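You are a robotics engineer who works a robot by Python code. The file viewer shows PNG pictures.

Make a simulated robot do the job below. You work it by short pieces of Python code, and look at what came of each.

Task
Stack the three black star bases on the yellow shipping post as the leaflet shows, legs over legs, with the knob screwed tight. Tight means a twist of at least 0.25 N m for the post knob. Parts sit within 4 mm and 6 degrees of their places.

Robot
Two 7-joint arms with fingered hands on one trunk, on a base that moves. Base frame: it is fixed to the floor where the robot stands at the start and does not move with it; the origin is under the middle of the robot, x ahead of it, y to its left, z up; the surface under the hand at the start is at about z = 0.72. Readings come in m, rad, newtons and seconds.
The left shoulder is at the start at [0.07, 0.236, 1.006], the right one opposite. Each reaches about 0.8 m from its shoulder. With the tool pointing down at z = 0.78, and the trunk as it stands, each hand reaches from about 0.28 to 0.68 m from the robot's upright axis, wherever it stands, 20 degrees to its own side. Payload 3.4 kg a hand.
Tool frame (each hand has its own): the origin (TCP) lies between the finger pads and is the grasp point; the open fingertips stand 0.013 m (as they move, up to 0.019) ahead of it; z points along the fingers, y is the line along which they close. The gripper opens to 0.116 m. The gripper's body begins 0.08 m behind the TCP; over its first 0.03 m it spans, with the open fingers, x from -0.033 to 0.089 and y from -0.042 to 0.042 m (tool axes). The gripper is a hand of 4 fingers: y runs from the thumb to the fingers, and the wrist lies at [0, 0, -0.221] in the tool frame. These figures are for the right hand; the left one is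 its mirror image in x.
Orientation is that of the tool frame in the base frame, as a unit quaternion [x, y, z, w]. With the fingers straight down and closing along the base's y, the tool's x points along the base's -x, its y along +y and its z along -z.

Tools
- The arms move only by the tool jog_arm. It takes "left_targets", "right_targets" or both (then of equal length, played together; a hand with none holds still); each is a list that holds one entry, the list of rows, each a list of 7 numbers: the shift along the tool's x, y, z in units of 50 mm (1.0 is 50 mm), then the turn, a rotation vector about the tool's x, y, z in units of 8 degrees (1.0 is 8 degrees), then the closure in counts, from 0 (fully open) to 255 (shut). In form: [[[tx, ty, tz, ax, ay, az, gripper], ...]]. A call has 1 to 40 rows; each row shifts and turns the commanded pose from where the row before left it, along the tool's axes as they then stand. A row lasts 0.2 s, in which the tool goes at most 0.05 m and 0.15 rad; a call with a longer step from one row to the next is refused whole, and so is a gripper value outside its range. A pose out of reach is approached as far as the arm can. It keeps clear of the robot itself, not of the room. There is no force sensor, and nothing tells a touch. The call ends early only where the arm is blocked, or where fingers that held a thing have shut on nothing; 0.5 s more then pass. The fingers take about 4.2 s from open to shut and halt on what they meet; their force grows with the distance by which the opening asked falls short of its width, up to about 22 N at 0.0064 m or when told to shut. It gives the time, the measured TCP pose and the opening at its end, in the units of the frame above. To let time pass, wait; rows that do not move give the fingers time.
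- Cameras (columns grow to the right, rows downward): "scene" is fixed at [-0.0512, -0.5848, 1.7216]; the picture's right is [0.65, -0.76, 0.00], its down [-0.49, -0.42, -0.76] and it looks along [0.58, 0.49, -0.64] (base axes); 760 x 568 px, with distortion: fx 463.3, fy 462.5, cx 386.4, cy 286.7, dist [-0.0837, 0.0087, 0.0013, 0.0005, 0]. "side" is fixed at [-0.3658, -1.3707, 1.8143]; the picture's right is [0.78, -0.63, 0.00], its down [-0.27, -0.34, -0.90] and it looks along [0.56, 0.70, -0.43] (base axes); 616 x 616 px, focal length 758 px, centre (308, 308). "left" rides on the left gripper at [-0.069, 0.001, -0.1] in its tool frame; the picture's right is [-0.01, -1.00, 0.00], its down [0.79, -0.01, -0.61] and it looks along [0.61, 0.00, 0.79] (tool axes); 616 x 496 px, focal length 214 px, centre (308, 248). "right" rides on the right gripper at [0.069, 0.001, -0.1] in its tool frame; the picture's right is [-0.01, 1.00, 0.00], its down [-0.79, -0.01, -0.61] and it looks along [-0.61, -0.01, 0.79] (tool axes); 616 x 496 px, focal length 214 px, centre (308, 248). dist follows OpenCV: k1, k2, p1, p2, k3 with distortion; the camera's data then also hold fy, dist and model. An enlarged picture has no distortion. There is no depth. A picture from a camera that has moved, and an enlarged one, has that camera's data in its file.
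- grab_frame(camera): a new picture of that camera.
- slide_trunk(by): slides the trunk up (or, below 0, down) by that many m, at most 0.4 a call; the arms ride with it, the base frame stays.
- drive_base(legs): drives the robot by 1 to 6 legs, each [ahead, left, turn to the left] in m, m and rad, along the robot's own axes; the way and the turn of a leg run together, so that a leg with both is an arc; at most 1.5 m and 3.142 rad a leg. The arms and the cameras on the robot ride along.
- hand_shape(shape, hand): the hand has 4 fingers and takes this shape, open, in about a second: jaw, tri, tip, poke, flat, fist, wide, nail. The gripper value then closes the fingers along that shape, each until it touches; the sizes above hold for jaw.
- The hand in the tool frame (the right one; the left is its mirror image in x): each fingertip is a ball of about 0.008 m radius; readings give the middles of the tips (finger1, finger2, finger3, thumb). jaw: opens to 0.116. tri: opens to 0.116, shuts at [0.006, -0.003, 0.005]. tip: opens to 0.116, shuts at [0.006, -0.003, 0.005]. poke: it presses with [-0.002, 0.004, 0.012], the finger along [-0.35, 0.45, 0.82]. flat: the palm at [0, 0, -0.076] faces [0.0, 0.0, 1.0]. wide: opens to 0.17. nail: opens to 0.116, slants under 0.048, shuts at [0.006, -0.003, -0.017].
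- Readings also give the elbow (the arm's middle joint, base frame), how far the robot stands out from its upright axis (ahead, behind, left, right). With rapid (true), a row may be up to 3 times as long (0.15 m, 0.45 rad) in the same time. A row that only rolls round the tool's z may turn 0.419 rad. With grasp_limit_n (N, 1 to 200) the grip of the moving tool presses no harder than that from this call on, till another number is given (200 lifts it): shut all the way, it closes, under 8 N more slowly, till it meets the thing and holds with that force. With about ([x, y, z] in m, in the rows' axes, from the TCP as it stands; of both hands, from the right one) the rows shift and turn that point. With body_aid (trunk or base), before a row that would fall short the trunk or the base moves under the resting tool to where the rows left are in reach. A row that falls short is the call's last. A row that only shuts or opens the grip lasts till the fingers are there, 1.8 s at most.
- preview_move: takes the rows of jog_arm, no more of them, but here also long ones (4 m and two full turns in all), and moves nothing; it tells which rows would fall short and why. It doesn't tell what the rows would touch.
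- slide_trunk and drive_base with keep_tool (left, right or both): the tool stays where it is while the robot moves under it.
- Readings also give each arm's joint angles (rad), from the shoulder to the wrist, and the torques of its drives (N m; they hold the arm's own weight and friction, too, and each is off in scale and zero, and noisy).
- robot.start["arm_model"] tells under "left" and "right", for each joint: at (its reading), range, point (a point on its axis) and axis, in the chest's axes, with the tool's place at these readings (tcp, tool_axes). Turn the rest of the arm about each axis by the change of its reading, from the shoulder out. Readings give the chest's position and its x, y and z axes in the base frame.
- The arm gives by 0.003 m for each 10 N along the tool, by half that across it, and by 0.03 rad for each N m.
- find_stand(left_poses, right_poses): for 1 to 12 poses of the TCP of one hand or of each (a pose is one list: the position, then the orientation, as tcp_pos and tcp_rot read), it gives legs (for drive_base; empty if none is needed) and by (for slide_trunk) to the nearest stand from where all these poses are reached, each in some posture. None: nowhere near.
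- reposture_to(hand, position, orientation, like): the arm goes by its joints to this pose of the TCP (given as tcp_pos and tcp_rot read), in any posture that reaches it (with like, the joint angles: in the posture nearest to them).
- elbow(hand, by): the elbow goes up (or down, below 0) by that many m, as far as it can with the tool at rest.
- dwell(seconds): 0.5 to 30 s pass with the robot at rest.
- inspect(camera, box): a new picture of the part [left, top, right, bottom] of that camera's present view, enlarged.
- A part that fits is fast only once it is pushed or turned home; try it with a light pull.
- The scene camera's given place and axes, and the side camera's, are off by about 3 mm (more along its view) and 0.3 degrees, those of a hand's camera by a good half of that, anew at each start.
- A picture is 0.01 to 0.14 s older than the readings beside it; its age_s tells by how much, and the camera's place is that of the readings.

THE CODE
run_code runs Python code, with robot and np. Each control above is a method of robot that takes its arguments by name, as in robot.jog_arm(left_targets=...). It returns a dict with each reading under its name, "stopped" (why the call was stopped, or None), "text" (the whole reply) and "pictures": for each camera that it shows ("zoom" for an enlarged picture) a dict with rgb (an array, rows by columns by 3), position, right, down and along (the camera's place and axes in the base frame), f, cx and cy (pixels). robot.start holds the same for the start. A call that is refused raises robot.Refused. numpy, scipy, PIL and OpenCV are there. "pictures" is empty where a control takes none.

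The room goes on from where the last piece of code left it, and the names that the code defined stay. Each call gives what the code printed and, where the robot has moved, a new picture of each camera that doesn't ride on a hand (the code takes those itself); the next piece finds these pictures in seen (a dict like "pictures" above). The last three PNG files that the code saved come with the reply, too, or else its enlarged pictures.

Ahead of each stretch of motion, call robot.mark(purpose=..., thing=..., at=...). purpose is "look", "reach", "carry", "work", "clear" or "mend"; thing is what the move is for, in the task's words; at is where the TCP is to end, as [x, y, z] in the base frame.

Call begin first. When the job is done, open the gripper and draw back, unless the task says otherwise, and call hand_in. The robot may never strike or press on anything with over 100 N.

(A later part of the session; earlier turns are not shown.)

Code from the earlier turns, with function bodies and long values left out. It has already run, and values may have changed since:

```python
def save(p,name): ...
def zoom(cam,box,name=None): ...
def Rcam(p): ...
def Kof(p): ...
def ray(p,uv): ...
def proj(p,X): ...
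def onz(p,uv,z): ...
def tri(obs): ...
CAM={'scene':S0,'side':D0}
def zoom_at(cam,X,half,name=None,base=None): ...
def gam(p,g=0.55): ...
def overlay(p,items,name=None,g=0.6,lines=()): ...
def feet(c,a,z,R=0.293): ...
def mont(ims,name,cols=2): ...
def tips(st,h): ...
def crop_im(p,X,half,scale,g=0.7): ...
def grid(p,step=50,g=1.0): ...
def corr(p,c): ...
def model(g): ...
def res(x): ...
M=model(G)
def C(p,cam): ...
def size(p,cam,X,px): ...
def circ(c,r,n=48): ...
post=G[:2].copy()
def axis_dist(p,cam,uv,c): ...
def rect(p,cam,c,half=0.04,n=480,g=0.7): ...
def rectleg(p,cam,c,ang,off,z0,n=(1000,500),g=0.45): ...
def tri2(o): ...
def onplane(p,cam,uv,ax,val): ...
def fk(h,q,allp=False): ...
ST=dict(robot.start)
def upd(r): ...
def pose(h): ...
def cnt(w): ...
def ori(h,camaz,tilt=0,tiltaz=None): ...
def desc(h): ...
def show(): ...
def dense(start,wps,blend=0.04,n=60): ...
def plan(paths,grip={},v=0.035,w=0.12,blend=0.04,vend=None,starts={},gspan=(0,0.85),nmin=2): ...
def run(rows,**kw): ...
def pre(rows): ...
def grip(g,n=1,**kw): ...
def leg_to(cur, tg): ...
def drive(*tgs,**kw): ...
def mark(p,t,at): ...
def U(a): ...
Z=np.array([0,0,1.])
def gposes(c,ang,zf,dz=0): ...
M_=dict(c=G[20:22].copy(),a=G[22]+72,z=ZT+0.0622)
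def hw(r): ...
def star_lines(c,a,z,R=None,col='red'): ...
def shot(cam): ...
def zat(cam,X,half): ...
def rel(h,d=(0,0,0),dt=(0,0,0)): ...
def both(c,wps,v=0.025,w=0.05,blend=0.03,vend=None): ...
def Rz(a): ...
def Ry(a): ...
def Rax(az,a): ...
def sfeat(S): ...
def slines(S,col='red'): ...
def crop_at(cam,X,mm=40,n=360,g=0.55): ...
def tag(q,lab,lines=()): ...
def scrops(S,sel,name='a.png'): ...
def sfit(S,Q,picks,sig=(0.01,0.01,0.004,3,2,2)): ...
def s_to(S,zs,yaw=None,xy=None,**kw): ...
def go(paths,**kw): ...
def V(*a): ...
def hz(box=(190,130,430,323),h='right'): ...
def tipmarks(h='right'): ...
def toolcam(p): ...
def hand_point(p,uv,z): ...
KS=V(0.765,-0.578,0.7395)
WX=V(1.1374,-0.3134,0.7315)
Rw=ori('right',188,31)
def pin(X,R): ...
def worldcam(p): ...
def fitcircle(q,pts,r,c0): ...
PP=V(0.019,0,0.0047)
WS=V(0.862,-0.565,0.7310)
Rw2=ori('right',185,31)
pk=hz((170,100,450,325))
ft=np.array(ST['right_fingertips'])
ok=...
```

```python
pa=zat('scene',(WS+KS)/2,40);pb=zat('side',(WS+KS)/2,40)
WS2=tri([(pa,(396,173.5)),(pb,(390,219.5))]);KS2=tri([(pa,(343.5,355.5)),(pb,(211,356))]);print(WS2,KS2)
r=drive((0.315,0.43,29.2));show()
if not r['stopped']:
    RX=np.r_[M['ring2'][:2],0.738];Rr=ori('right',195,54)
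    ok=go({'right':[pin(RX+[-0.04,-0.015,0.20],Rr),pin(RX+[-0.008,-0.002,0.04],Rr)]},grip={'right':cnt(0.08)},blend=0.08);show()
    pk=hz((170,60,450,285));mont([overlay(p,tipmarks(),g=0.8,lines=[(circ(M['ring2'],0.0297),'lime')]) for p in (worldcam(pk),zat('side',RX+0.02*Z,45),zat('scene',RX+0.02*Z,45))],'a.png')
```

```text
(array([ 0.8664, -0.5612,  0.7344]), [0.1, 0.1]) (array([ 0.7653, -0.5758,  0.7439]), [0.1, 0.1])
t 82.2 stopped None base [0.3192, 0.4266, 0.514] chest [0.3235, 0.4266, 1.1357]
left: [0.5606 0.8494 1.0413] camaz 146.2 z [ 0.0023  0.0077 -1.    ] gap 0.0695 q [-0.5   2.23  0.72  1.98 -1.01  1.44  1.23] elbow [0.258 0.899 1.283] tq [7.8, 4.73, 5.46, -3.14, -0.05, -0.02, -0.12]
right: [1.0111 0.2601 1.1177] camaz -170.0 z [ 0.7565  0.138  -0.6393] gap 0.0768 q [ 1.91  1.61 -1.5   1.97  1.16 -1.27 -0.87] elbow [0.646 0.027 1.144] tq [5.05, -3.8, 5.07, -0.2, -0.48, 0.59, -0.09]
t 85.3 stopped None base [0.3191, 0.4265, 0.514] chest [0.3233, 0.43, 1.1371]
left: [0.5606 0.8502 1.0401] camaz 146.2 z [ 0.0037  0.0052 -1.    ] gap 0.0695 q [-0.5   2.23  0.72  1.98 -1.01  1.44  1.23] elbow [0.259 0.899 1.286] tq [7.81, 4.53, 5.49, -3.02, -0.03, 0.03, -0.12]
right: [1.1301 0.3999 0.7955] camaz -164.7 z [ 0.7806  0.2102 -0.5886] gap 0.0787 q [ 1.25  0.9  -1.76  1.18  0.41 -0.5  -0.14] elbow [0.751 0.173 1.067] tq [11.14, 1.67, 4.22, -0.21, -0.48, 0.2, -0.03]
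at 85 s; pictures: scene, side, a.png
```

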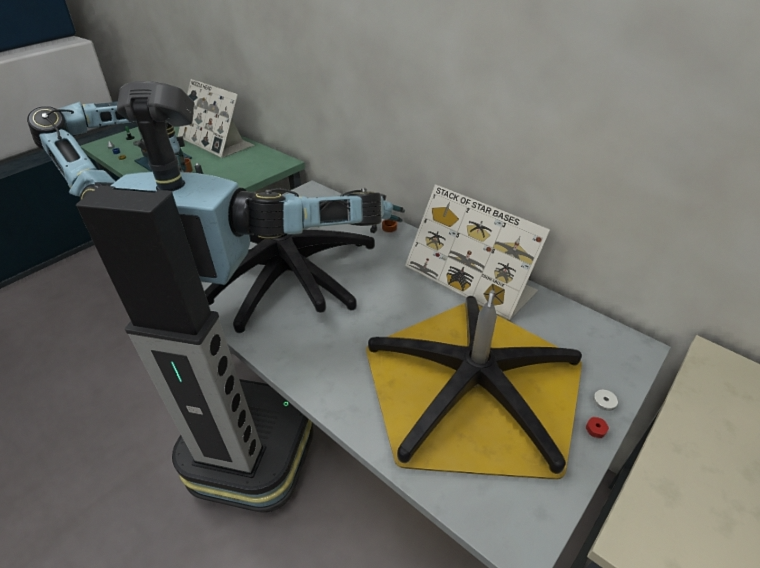

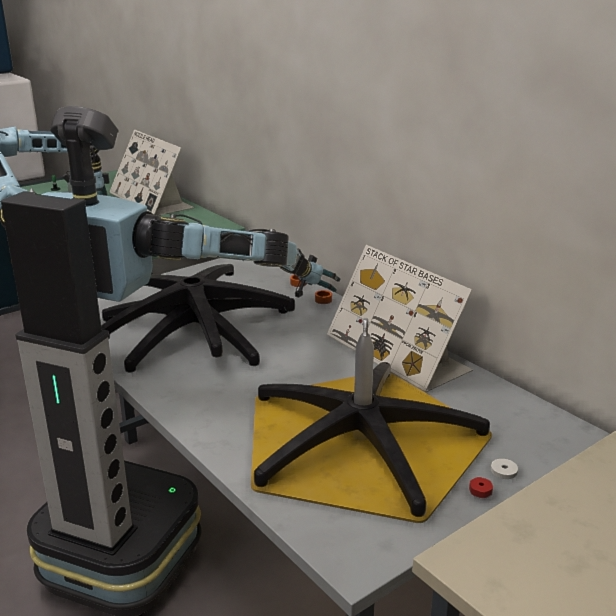

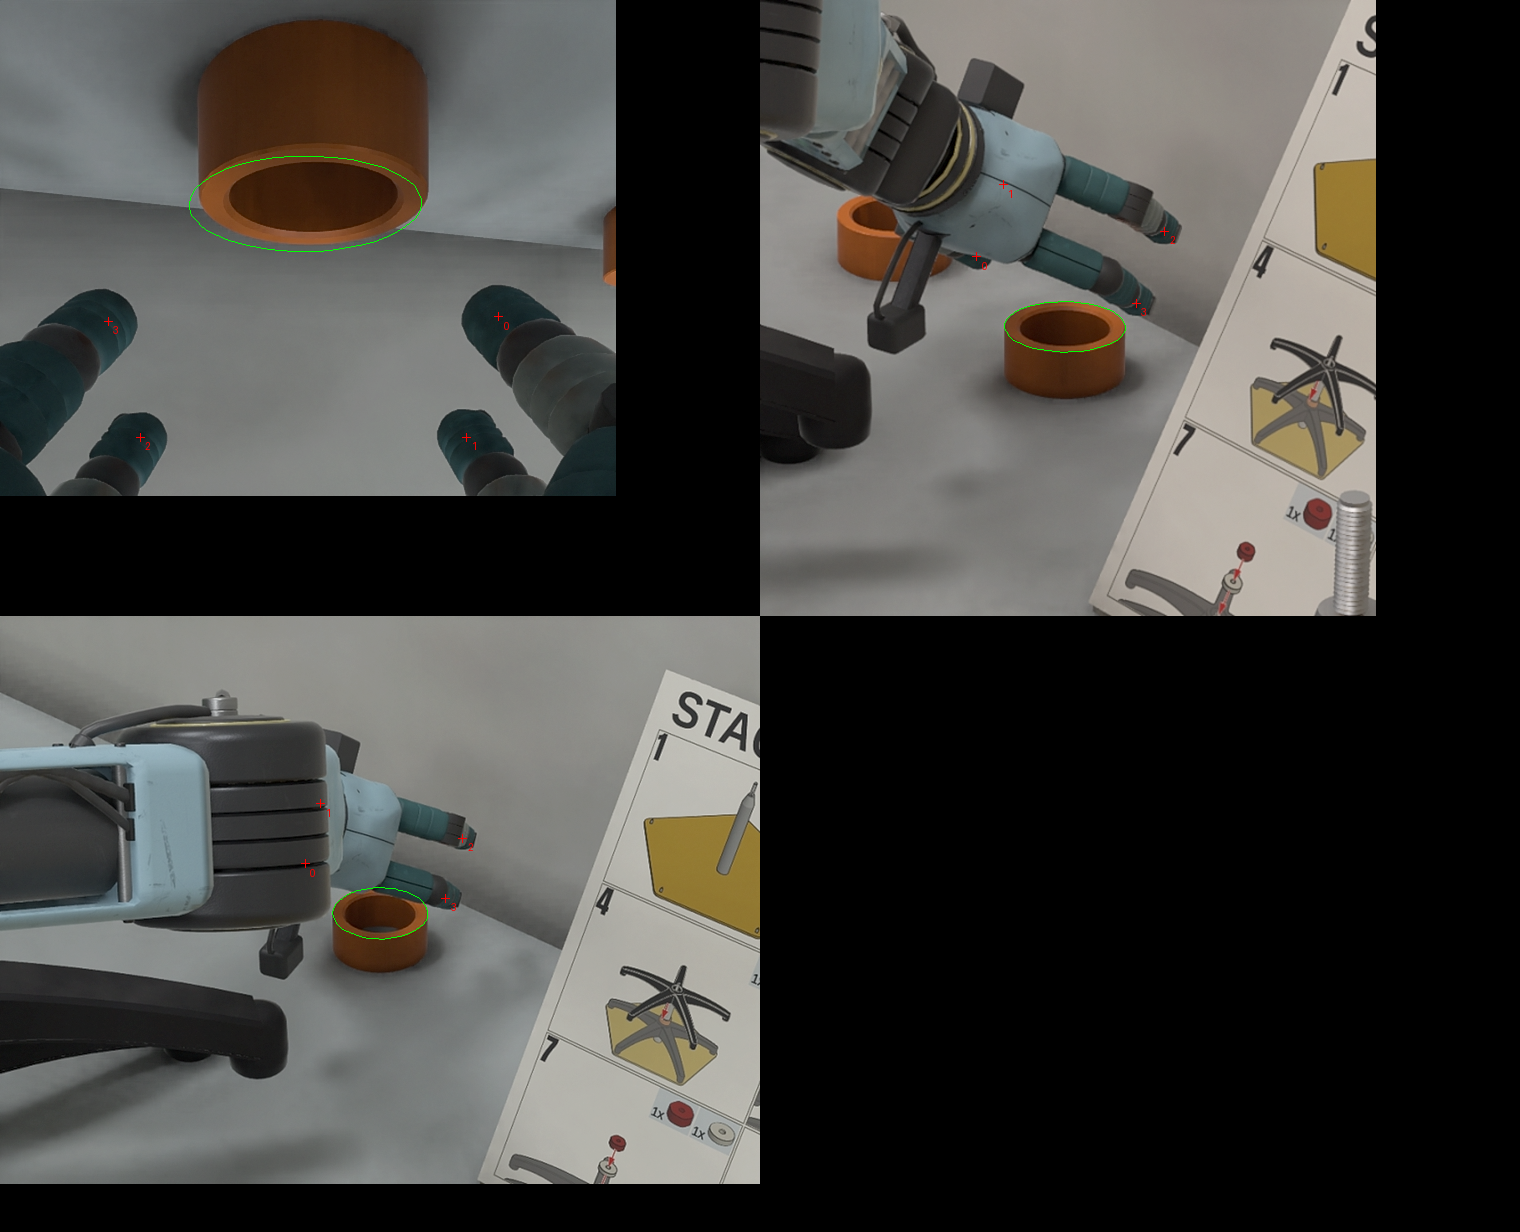

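```python
q=worldcam(pk)
cR,e=fitcircle(q,[(199,195),(428,195),(313,144),(313,245.5)],0.0297,M['ring2']);print(cR,e,M['ring2'])
print(onz(q,(313,19),cR[2]-0.025),cR-0.0297*U(15))
if np.linalg.norm(cR-M['ring2'])<0.007:
    RX=cR+[0,0,-0.0095]
    ok=go({'right':[pin(RX+[0,0,0.02],Rr),pin(RX,Rr)]},grip={'right':cnt(0.073)},v=0.014,blend=0.008)
    pk=hz((170,100,450,325));print(tips(ST,'right'),RX)
    grip({'right':cnt(0.051)},grasp_limit_n=10);show();print(ST['right_fingertips'])
    mont([overlay(p,[],g=0.8) for p in (pk,hz((170,100,450,325)),zat('side',RX+0.02*Z,45))],'a.png')
```

```text
[1.131  0.4041 0.7463] [-0.44 -0.44  0.54  0.32] [1.1316 0.4021 0.7483]
[1.1026 0.3963 0.7213] [1.1023 0.3964 0.7463]
[[1.1202 0.4491 0.7382]
 [1.1424 0.4556 0.7696]
 [1.1649 0.3697 0.7684]
 [1.1442 0.3632 0.7388]] [1.131  0.4041 0.7368]
t 88.5 stopped None base [0.3191, 0.4265, 0.514] chest [0.3232, 0.4301, 1.1371]
left: [0.5606 0.8503 1.0401] camaz 146.2 z [ 0.0037  0.0052 -1.    ] gap 0.0695 q [-0.5   2.23  0.72  1.98 -1.01  1.44  1.23] elbow [0.259 0.899 1.286] tq [8.16, 4.32, 5.44, -2.94, 0.0, 0.02, -0.1]
right: [1.1387 0.4076 0.7569] camaz -164.6 z [ 0.7814  0.2087 -0.5881] gap 0.0475 q [ 1.15  0.76 -1.73  0.96  0.35 -0.41 -0.09] elbow [0.75  0.203 1.044] tq [12.33, 2.82, 3.52, 0.18, -0.33, 0.12, -0.1]
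[[0.0192, 0.0349, 0.0047], [-0.0193, 0.0232, 0.0029], [-0.02, -0.0213, 0.0036], [0.0187, -0.0347, 0.0036]]
at 89 s; pictures: scene, side, a.png
```

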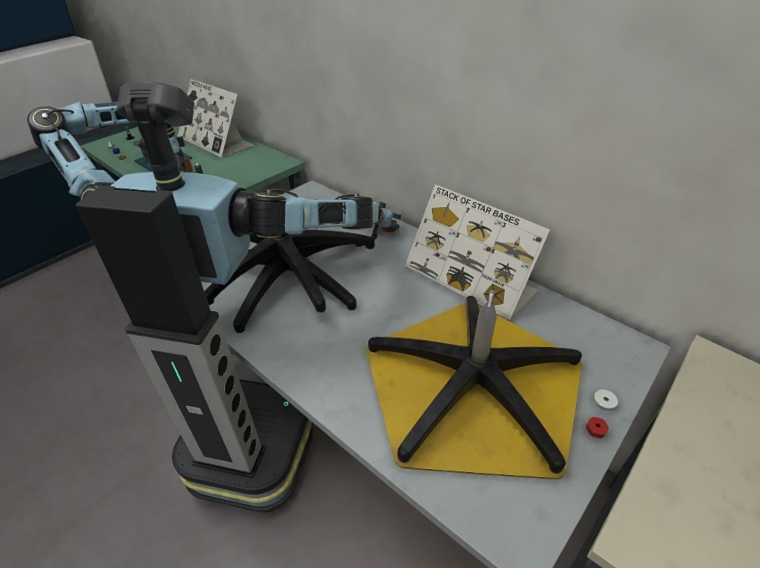

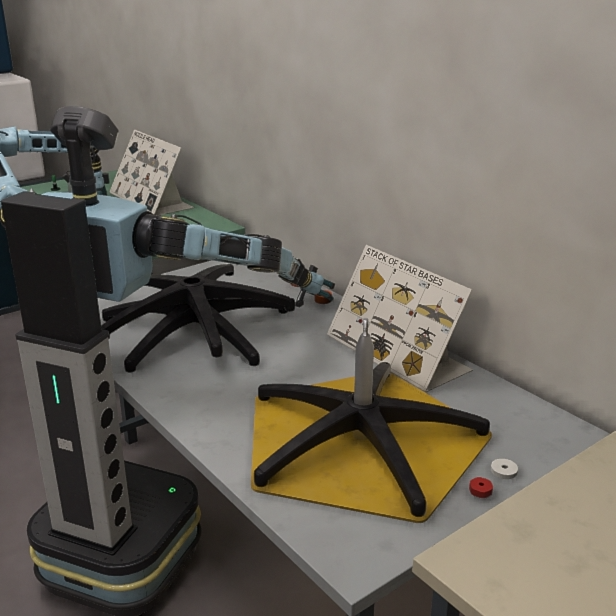

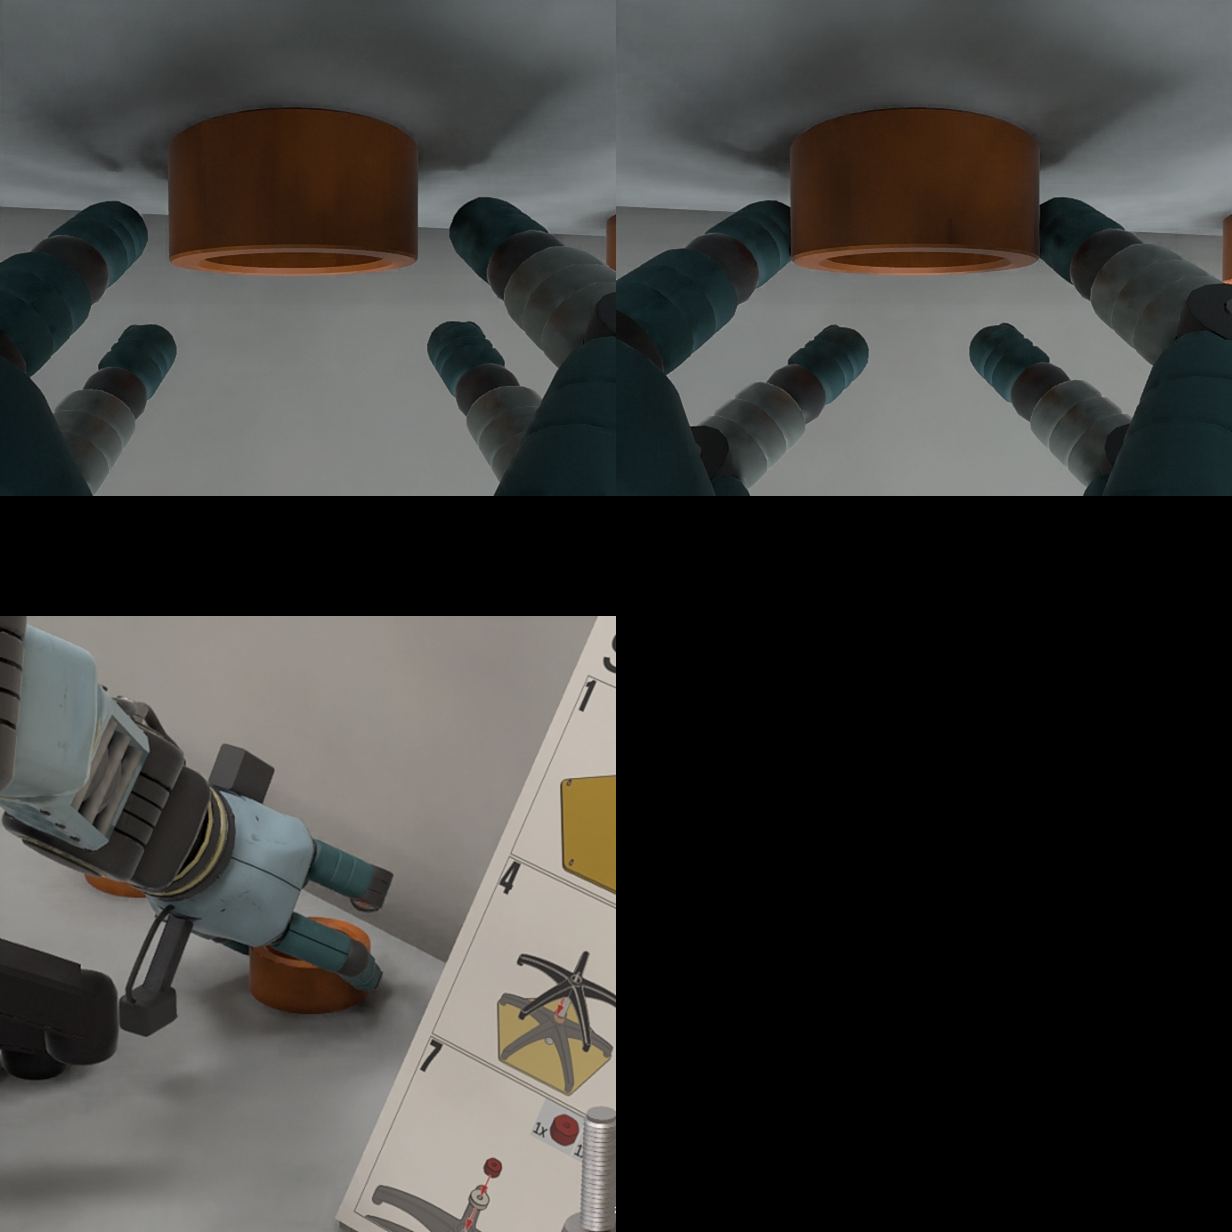

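```python
mark('carry','first orange spacer ring',pin(np.r_[post,0.847],ori('right',135,54))[0])
ok=go({'right':[pin(RX+[0,0,0.02],Rr)]},v=0.008);ft=np.array(ST['right_fingertips']);print(ft)
pk=hz((170,100,450,325))
if ok and ft[0,1]-ft[3,1]>0.067:
    ok=go({'right':[pin(V(1.11,0.37,1.0),ori('right',191,54)),pin(V(1.095,0.11,1.095),ori('right',164.5,54))]},blend=0.08,v=0.035);show();print(ST['right_fingertips'])
mont([overlay(p,[],g=0.8) for p in (pk,hz((170,100,450,325)))],'a.png')
```

```text
[[ 0.0191  0.0359  0.0045]
 [-0.0189  0.0312  0.0049]
 [-0.0189 -0.0301  0.0039]
 [ 0.0187 -0.0347  0.0036]]
t 94.9 stopped None base [0.3191, 0.4265, 0.514] chest [0.3236, 0.4289, 1.1367]
left: [0.5609 0.8497 1.0402] camaz 146.2 z [ 0.0017  0.0057 -1.    ] gap 0.0695 q [-0.5   2.23  0.72  1.98 -1.01  1.44  1.23] elbow [0.258 0.896 1.288] tq [8.26, 4.35, 5.45, -2.89, -0.04, 0.02, -0.09]
right: [1.0997 0.1073 1.1128] camaz 164.5 z [ 0.7798 -0.2157 -0.5877] gap 0.0502 q [ 1.77  1.54 -1.44  1.55  0.91 -1.21 -0.76] elbow [0.66  0.034 1.149] tq [6.57, -2.34, 5.43, 0.73, -0.61, 0.54, -0.08]
[[0.0191, 0.0359, 0.0045], [-0.0198, 0.0294, 0.0042], [-0.0187, -0.0275, 0.0038], [0.0187, -0.0347, 0.0036]]
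at 95 s; pictures: scene, side, a.png
```

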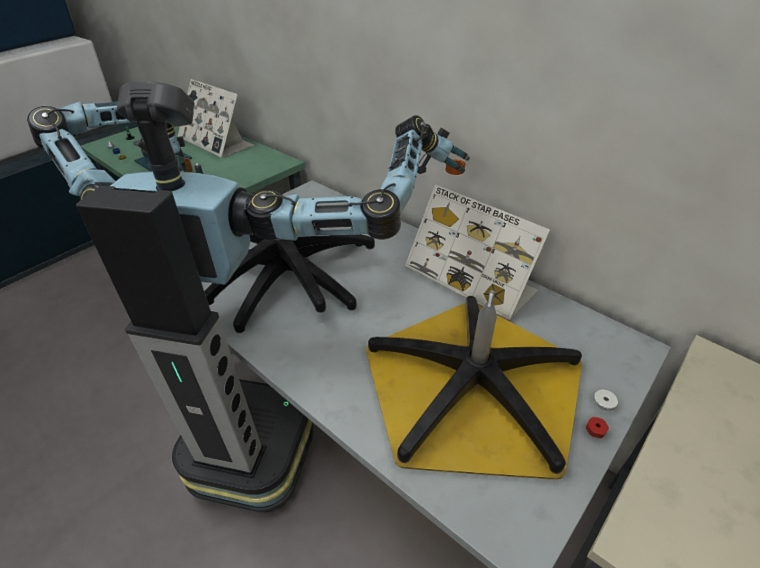

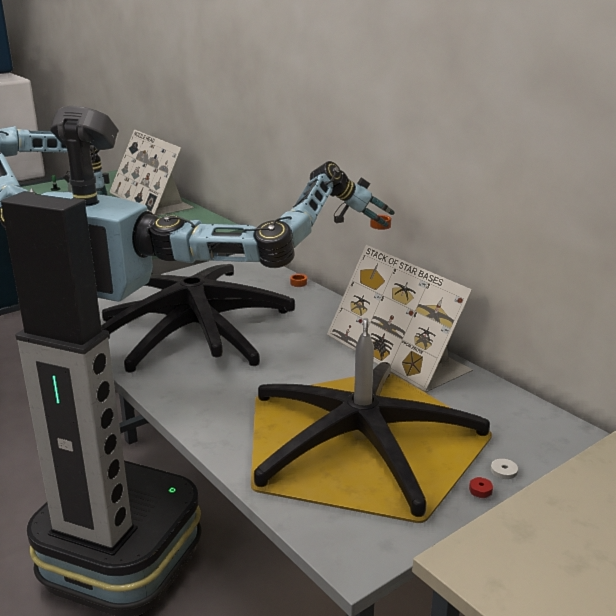

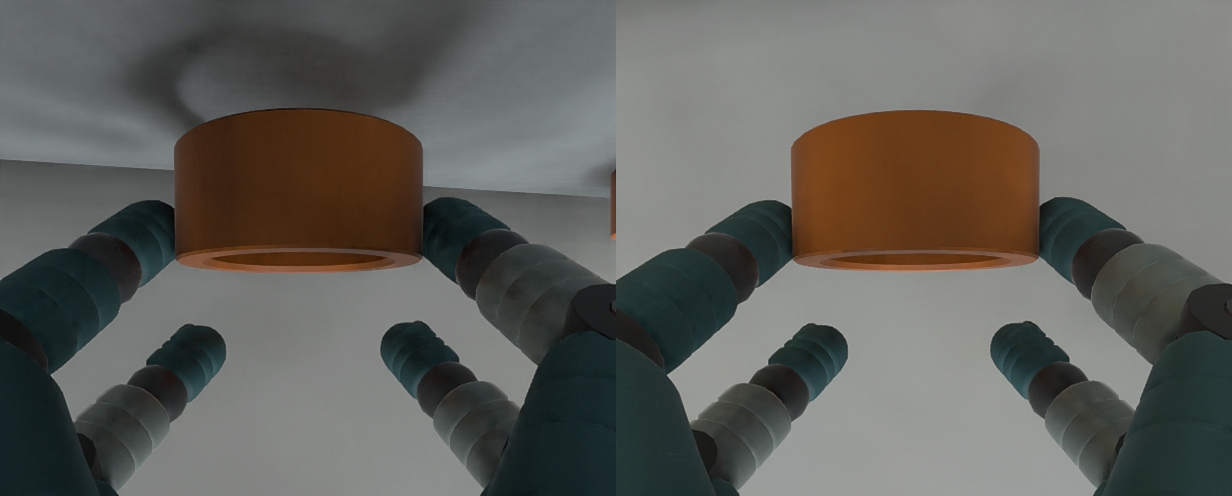

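```python
r=drive((0.18,0.41,0));show();print(ST['right_fingertips'])
def pinch():
    p,R=pose('right');return p+R.apply(PP)
X=pinch();print(X)
pk=hz((150,20,470,278));pa=zat('scene',X-0.025*Z,40);pb=zat('side',X-0.025*Z,40)
mont([overlay(p,[('top',M['top'],'red')],g=0.8,lines=[(circ(X+0.008*Z,0.0297),'lime')]) for p in (worldcam(pk),pb,pa)],'a.png')
```

```text
t 97.7 stopped None base [0.1804, 0.4085, 0.008] chest [0.182, 0.4092, 1.1374]
left: [0.5963 0.6594 1.0406] camaz 116.8 z [ 0.0048  0.0041 -1.    ] gap 0.0695 q [-0.5   2.23  0.72  1.98 -1.01  1.44  1.23] elbow [0.355 0.852 1.289] tq [8.57, 3.98, 5.45, -2.84, -0.04, 0.01, -0.1]
right: [ 0.7028 -0.2505  1.1123] camaz 135.2 z [ 0.5728 -0.57   -0.589 ] gap 0.0508 q [ 1.77  1.55 -1.44  1.55  0.91 -1.21 -0.77] elbow [ 0.284 -0.098  1.148] tq [6.6, -2.1, 5.5, 0.91, -0.6, 0.55, -0.07]
[[0.0191, 0.0359, 0.0045], [-0.0182, 0.0304, 0.0045], [-0.0191, -0.0286, 0.0039], [0.0187, -0.0347, 0.0036]]
[ 0.6976 -0.2453  1.0942]
at 98 s; pictures: scene, side, a.png
```

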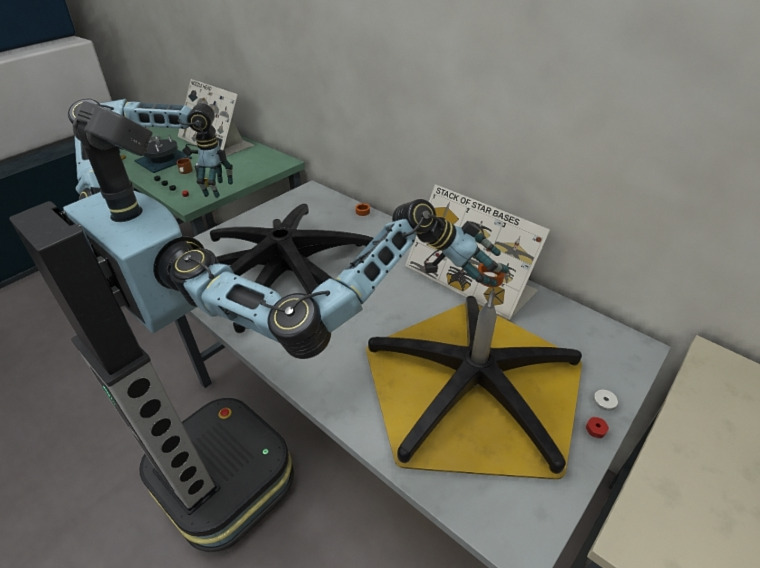

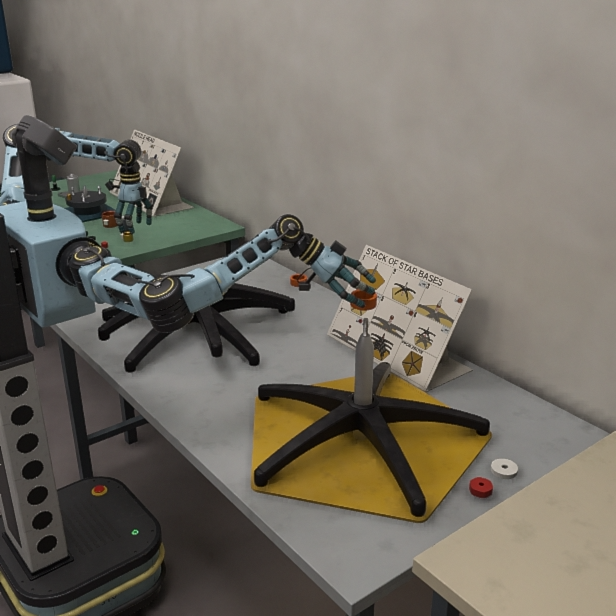

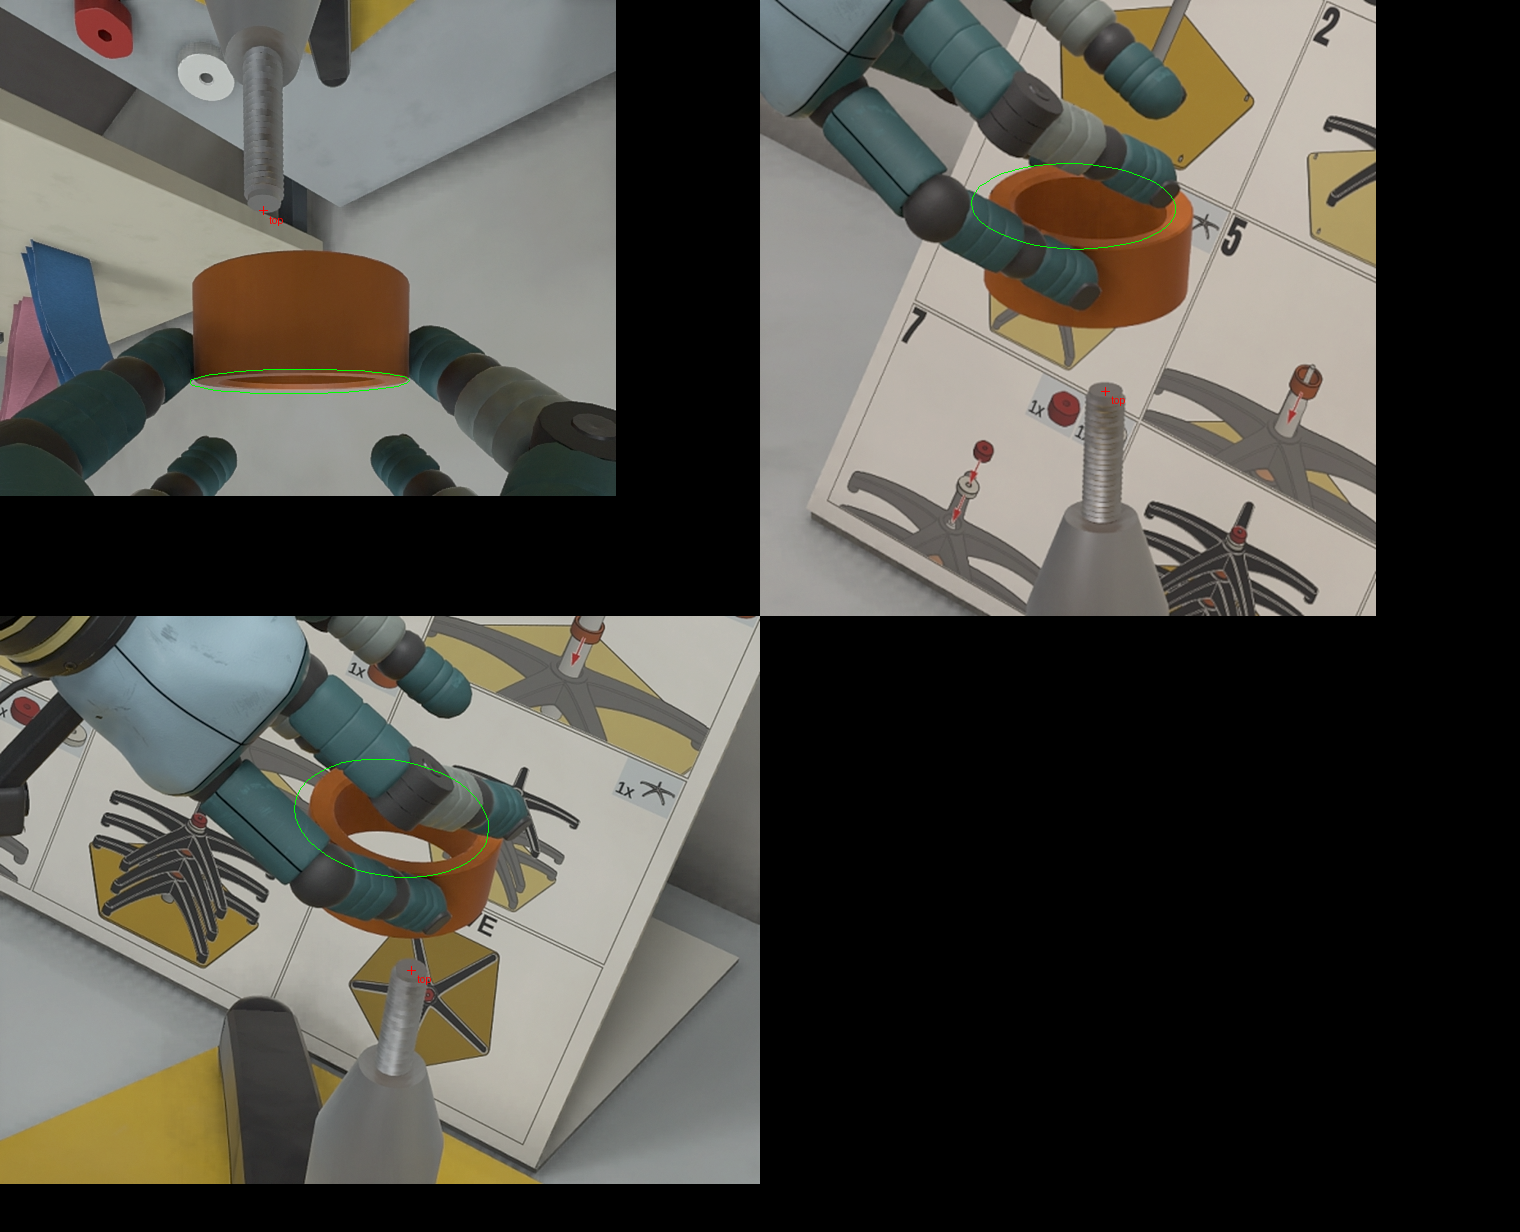

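```python
Xr,e=tri([(pa,(407,206)),(pb,(331,209))]);print(Xr,e,Xr-X)
d=np.r_[post-Xr[:2],0];print(d,'lateral',d@U(45))
sp=hand_point(pk,(263.5,200),1.049);print('stud by hand cam',sp,(sp-X)@U(45))
Rp=ori('right',135,54)
ok=go({'right':[pin(np.r_[(X+d)[:2],1.06],Rp),pin(np.r_[(X+d)[:2],1.003],Rp)]},v=0.018,blend=0.01);show()
X=pinch();print(X)
pk=hz((150,70,470,328));pa=zat('scene',X,40);pb=zat('side',X,40)
mont([overlay(p,[],g=0.8,lines=[(circ(np.r_[post,X[2]+0.007],0.0297),'lime')]) for p in (worldcam(pk),pb,pa)],'a.png')
```

```text
[ 0.6999 -0.2499  1.1017] [0.5, 0.5] [ 0.0024 -0.0047  0.0075]
[-0.0017 -0.0113  0.    ] lateral -0.009183803072445406
stud by hand cam [ 0.693  -0.2549  1.049 ] -0.010034829780093844
t 99.7 stopped None base [0.1804, 0.4086, 0.008] chest [0.1821, 0.4092, 1.1374]
left: [0.5964 0.6594 1.0405] camaz 116.8 z [ 0.0048  0.0041 -1.    ] gap 0.0695 q [-0.5   2.23  0.72  1.98 -1.01  1.44  1.23] elbow [0.355 0.852 1.289] tq [8.25, 4.47, 5.5, -2.89, -0.04, 0.02, -0.09]
right: [ 0.7028 -0.2632  1.0218] camaz 135.2 z [ 0.5728 -0.57   -0.589 ] gap 0.0517 q [ 1.6   1.61 -1.55  1.58  0.84 -0.98 -0.6 ] elbow [ 0.27  -0.098  1.138] tq [6.01, -0.95, 5.89, 0.26, -0.55, 0.43, -0.12]
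[ 0.6976 -0.258   1.0037]
at 100 s; pictures: scene, side, a.png
```

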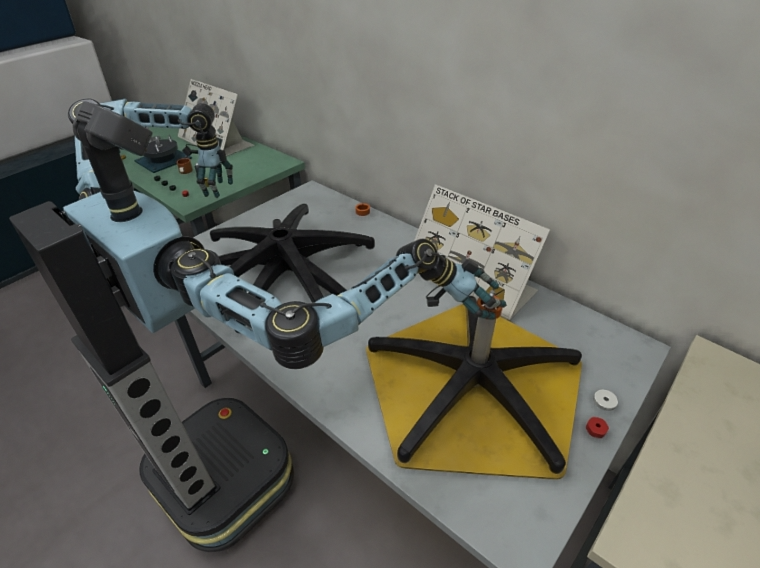

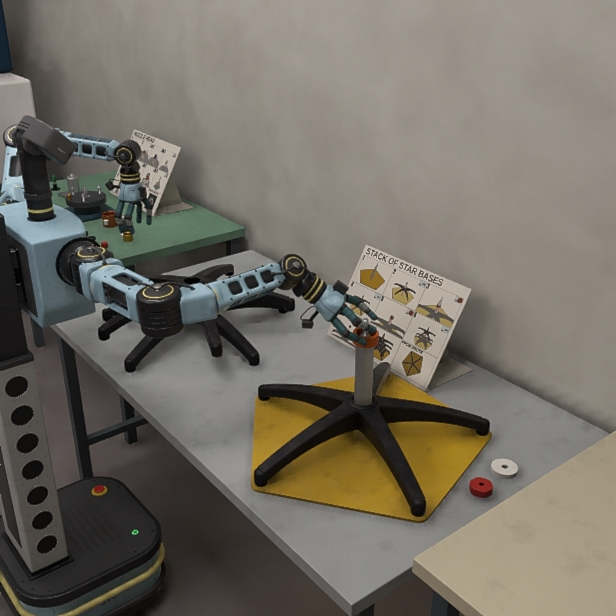

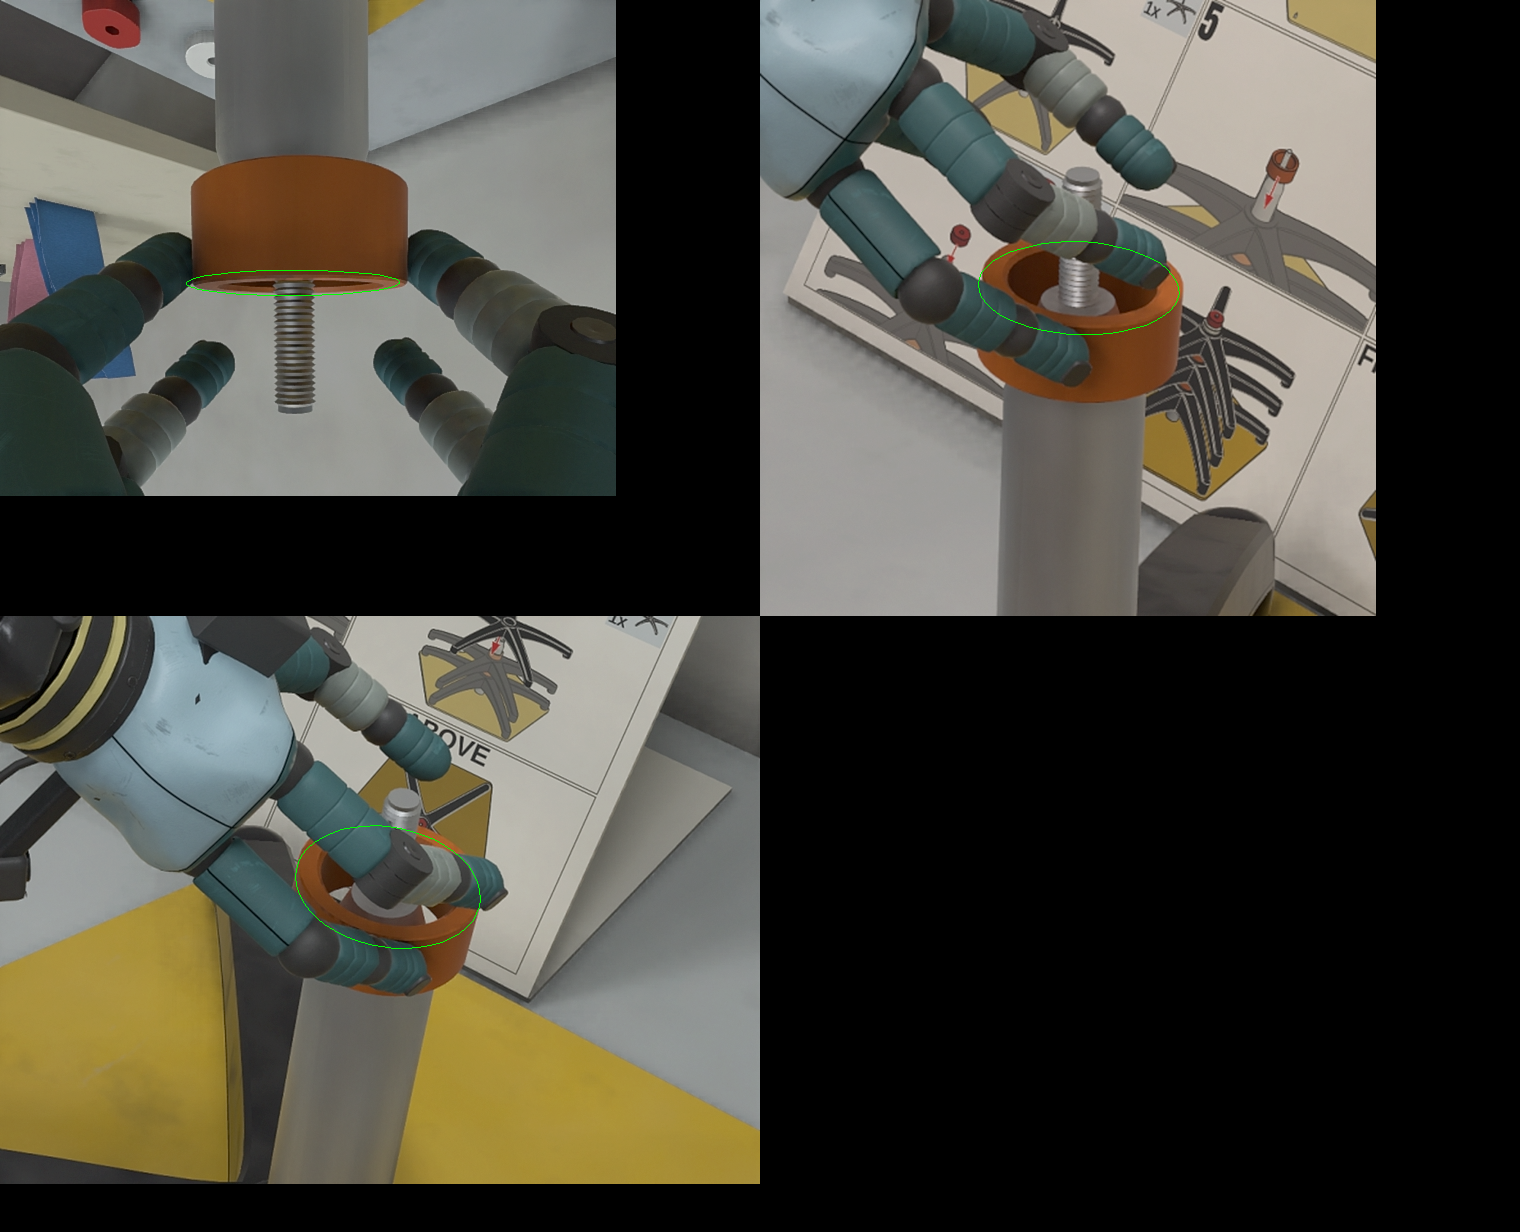

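```python
dd=-0.0018*U(45)-0.0003*U(-45)
ok=go({'right':[rel('right',dd-0.008*Z),rel('right',dd-0.05*Z)]},v=0.012,blend=0.003);print(ST['right_fingertips']);show()
pk=hz((150,70,470,328));ft=np.array(ST['right_fingertips'])
pb=zat('side',pinch(),40)
mont([overlay(p,[],g=0.8,lines=[(circ(np.r_[post,pinch()[2]+0.007],0.0297),'lime')]) for p in (worldcam(pk),pb)],'a.png')
```

```text
[[0.0194, 0.0354, 0.005], [-0.0188, 0.0316, 0.0038], [-0.0188, -0.0305, 0.0052], [0.0187, -0.0347, 0.0036]]
t 101.6 stopped None base [0.1804, 0.4085, 0.008] chest [0.1821, 0.4092, 1.1374]
left: [0.5964 0.6594 1.0405] camaz 116.8 z [ 0.0048  0.0041 -1.    ] gap 0.0695 q [-0.5   2.23  0.72  1.98 -1.01  1.44  1.23] elbow [0.355 0.852 1.289] tq [8.13, 4.64, 5.49, -2.93, -0.02, 0.02, -0.1]
right: [ 0.6991 -0.2633  0.9719] camaz 135.0 z [ 0.5749 -0.5687 -0.5883] gap 0.0517 q [ 1.51  1.61 -1.61  1.58  0.76 -0.87 -0.46] elbow [ 0.272 -0.102  1.135] tq [5.72, 0.3, 5.88, -0.11, -0.55, 0.36, -0.13]
at 102 s; pictures: scene, side, a.png
```

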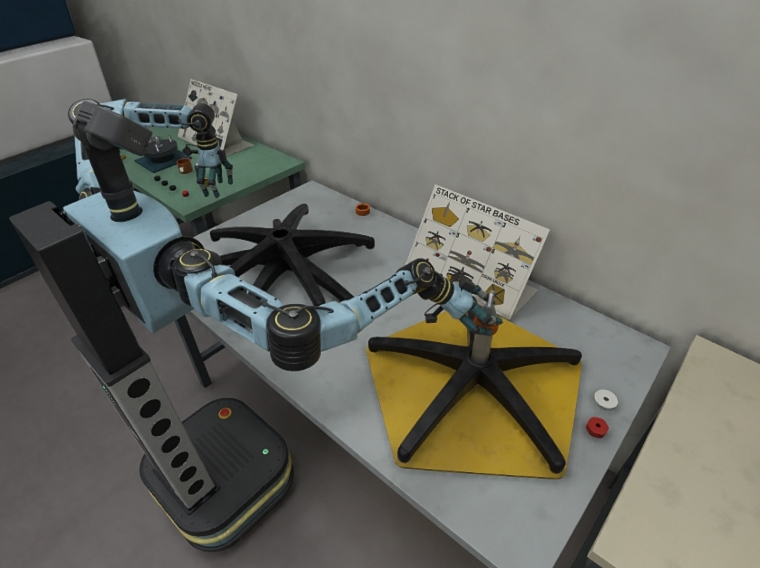

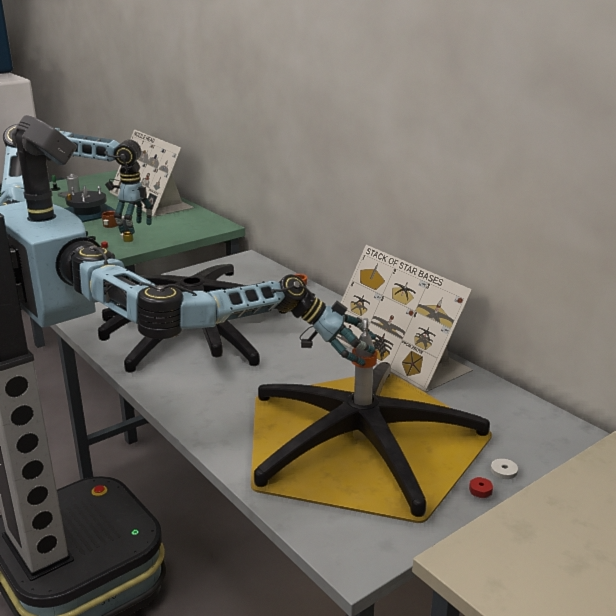

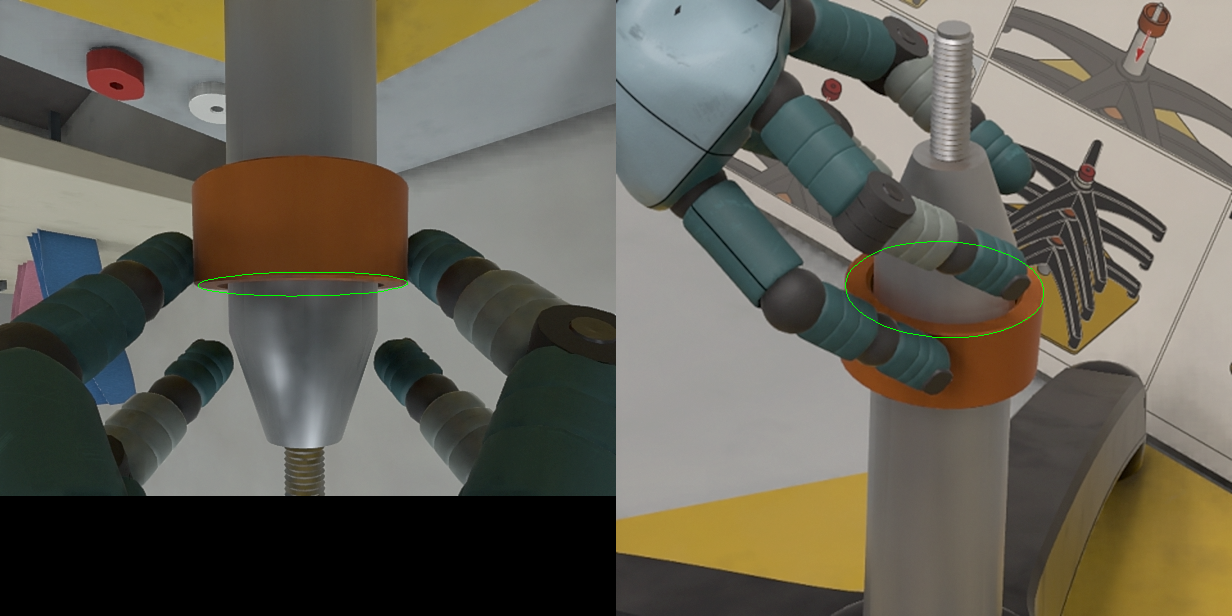

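```python
ok=go({'right':[rel('right',-0.085*Z),rel('right',-0.102*Z)]},v=0.02,vend=0.009);show()
X=pinch();print(X)
pk=hz((150,70,470,328));pb=zat('side',X,40)
if ok:
    mark('clear','first orange spacer ring',pose('right')[0]+0.11*U(135)+0.09*Z)
    grip({'right':cnt(0.074)});print(ST['right_fingertips'])
    ok=go({'right':[rel('right',0.06*U(135)+0.03*Z),(pose('right')[0]+0.12*U(128)+0.09*Z,ori('right',140,48))]},grip={'right':cnt(0.09)})
pb2=zat('side',X,40);pa2=zat('scene',X,40)
mont([overlay(p,[],g=0.7,lines=[(circ(np.r_[post,0.8563],0.0297),'lime')]) for p in (pk,pb,pb2,pa2)],'a.png')
mont([overlay(zat(c,[0.685,0.49,0.8],hh),[],lines=star_lines(**M_)) for c,hh in(('scene',75),('side',110))],'b.png')
```

```text
t 104.0 stopped None base [0.1804, 0.4085, 0.008] chest [0.1822, 0.4092, 1.1374]
left: [0.5964 0.6594 1.0405] camaz 116.8 z [ 0.0048  0.0041 -1.    ] gap 0.0695 q [-0.5   2.23  0.72  1.98 -1.01  1.44  1.23] elbow [0.355 0.852 1.289] tq [8.22, 4.55, 5.46, -2.88, -0.03, 0.03, -0.1]
right: [ 0.7005 -0.2634  0.871 ] camaz 135.2 z [ 0.5728 -0.57   -0.589 ] gap 0.0504 q [ 1.32  1.51 -1.73  1.48  0.53 -0.68 -0.12] elbow [ 0.295 -0.101  1.122] tq [6.59, 2.43, 5.27, -0.15, -0.51, 0.12, -0.11]
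[ 0.6953 -0.2582  0.8529]
[[0.0191, 0.0457, 0.0042], [-0.0194, 0.0442, 0.0042], [-0.0186, -0.0431, 0.0041], [0.0197, -0.0453, 0.0043]]
at 107 s; pictures: scene, side, a.png, b.png
```

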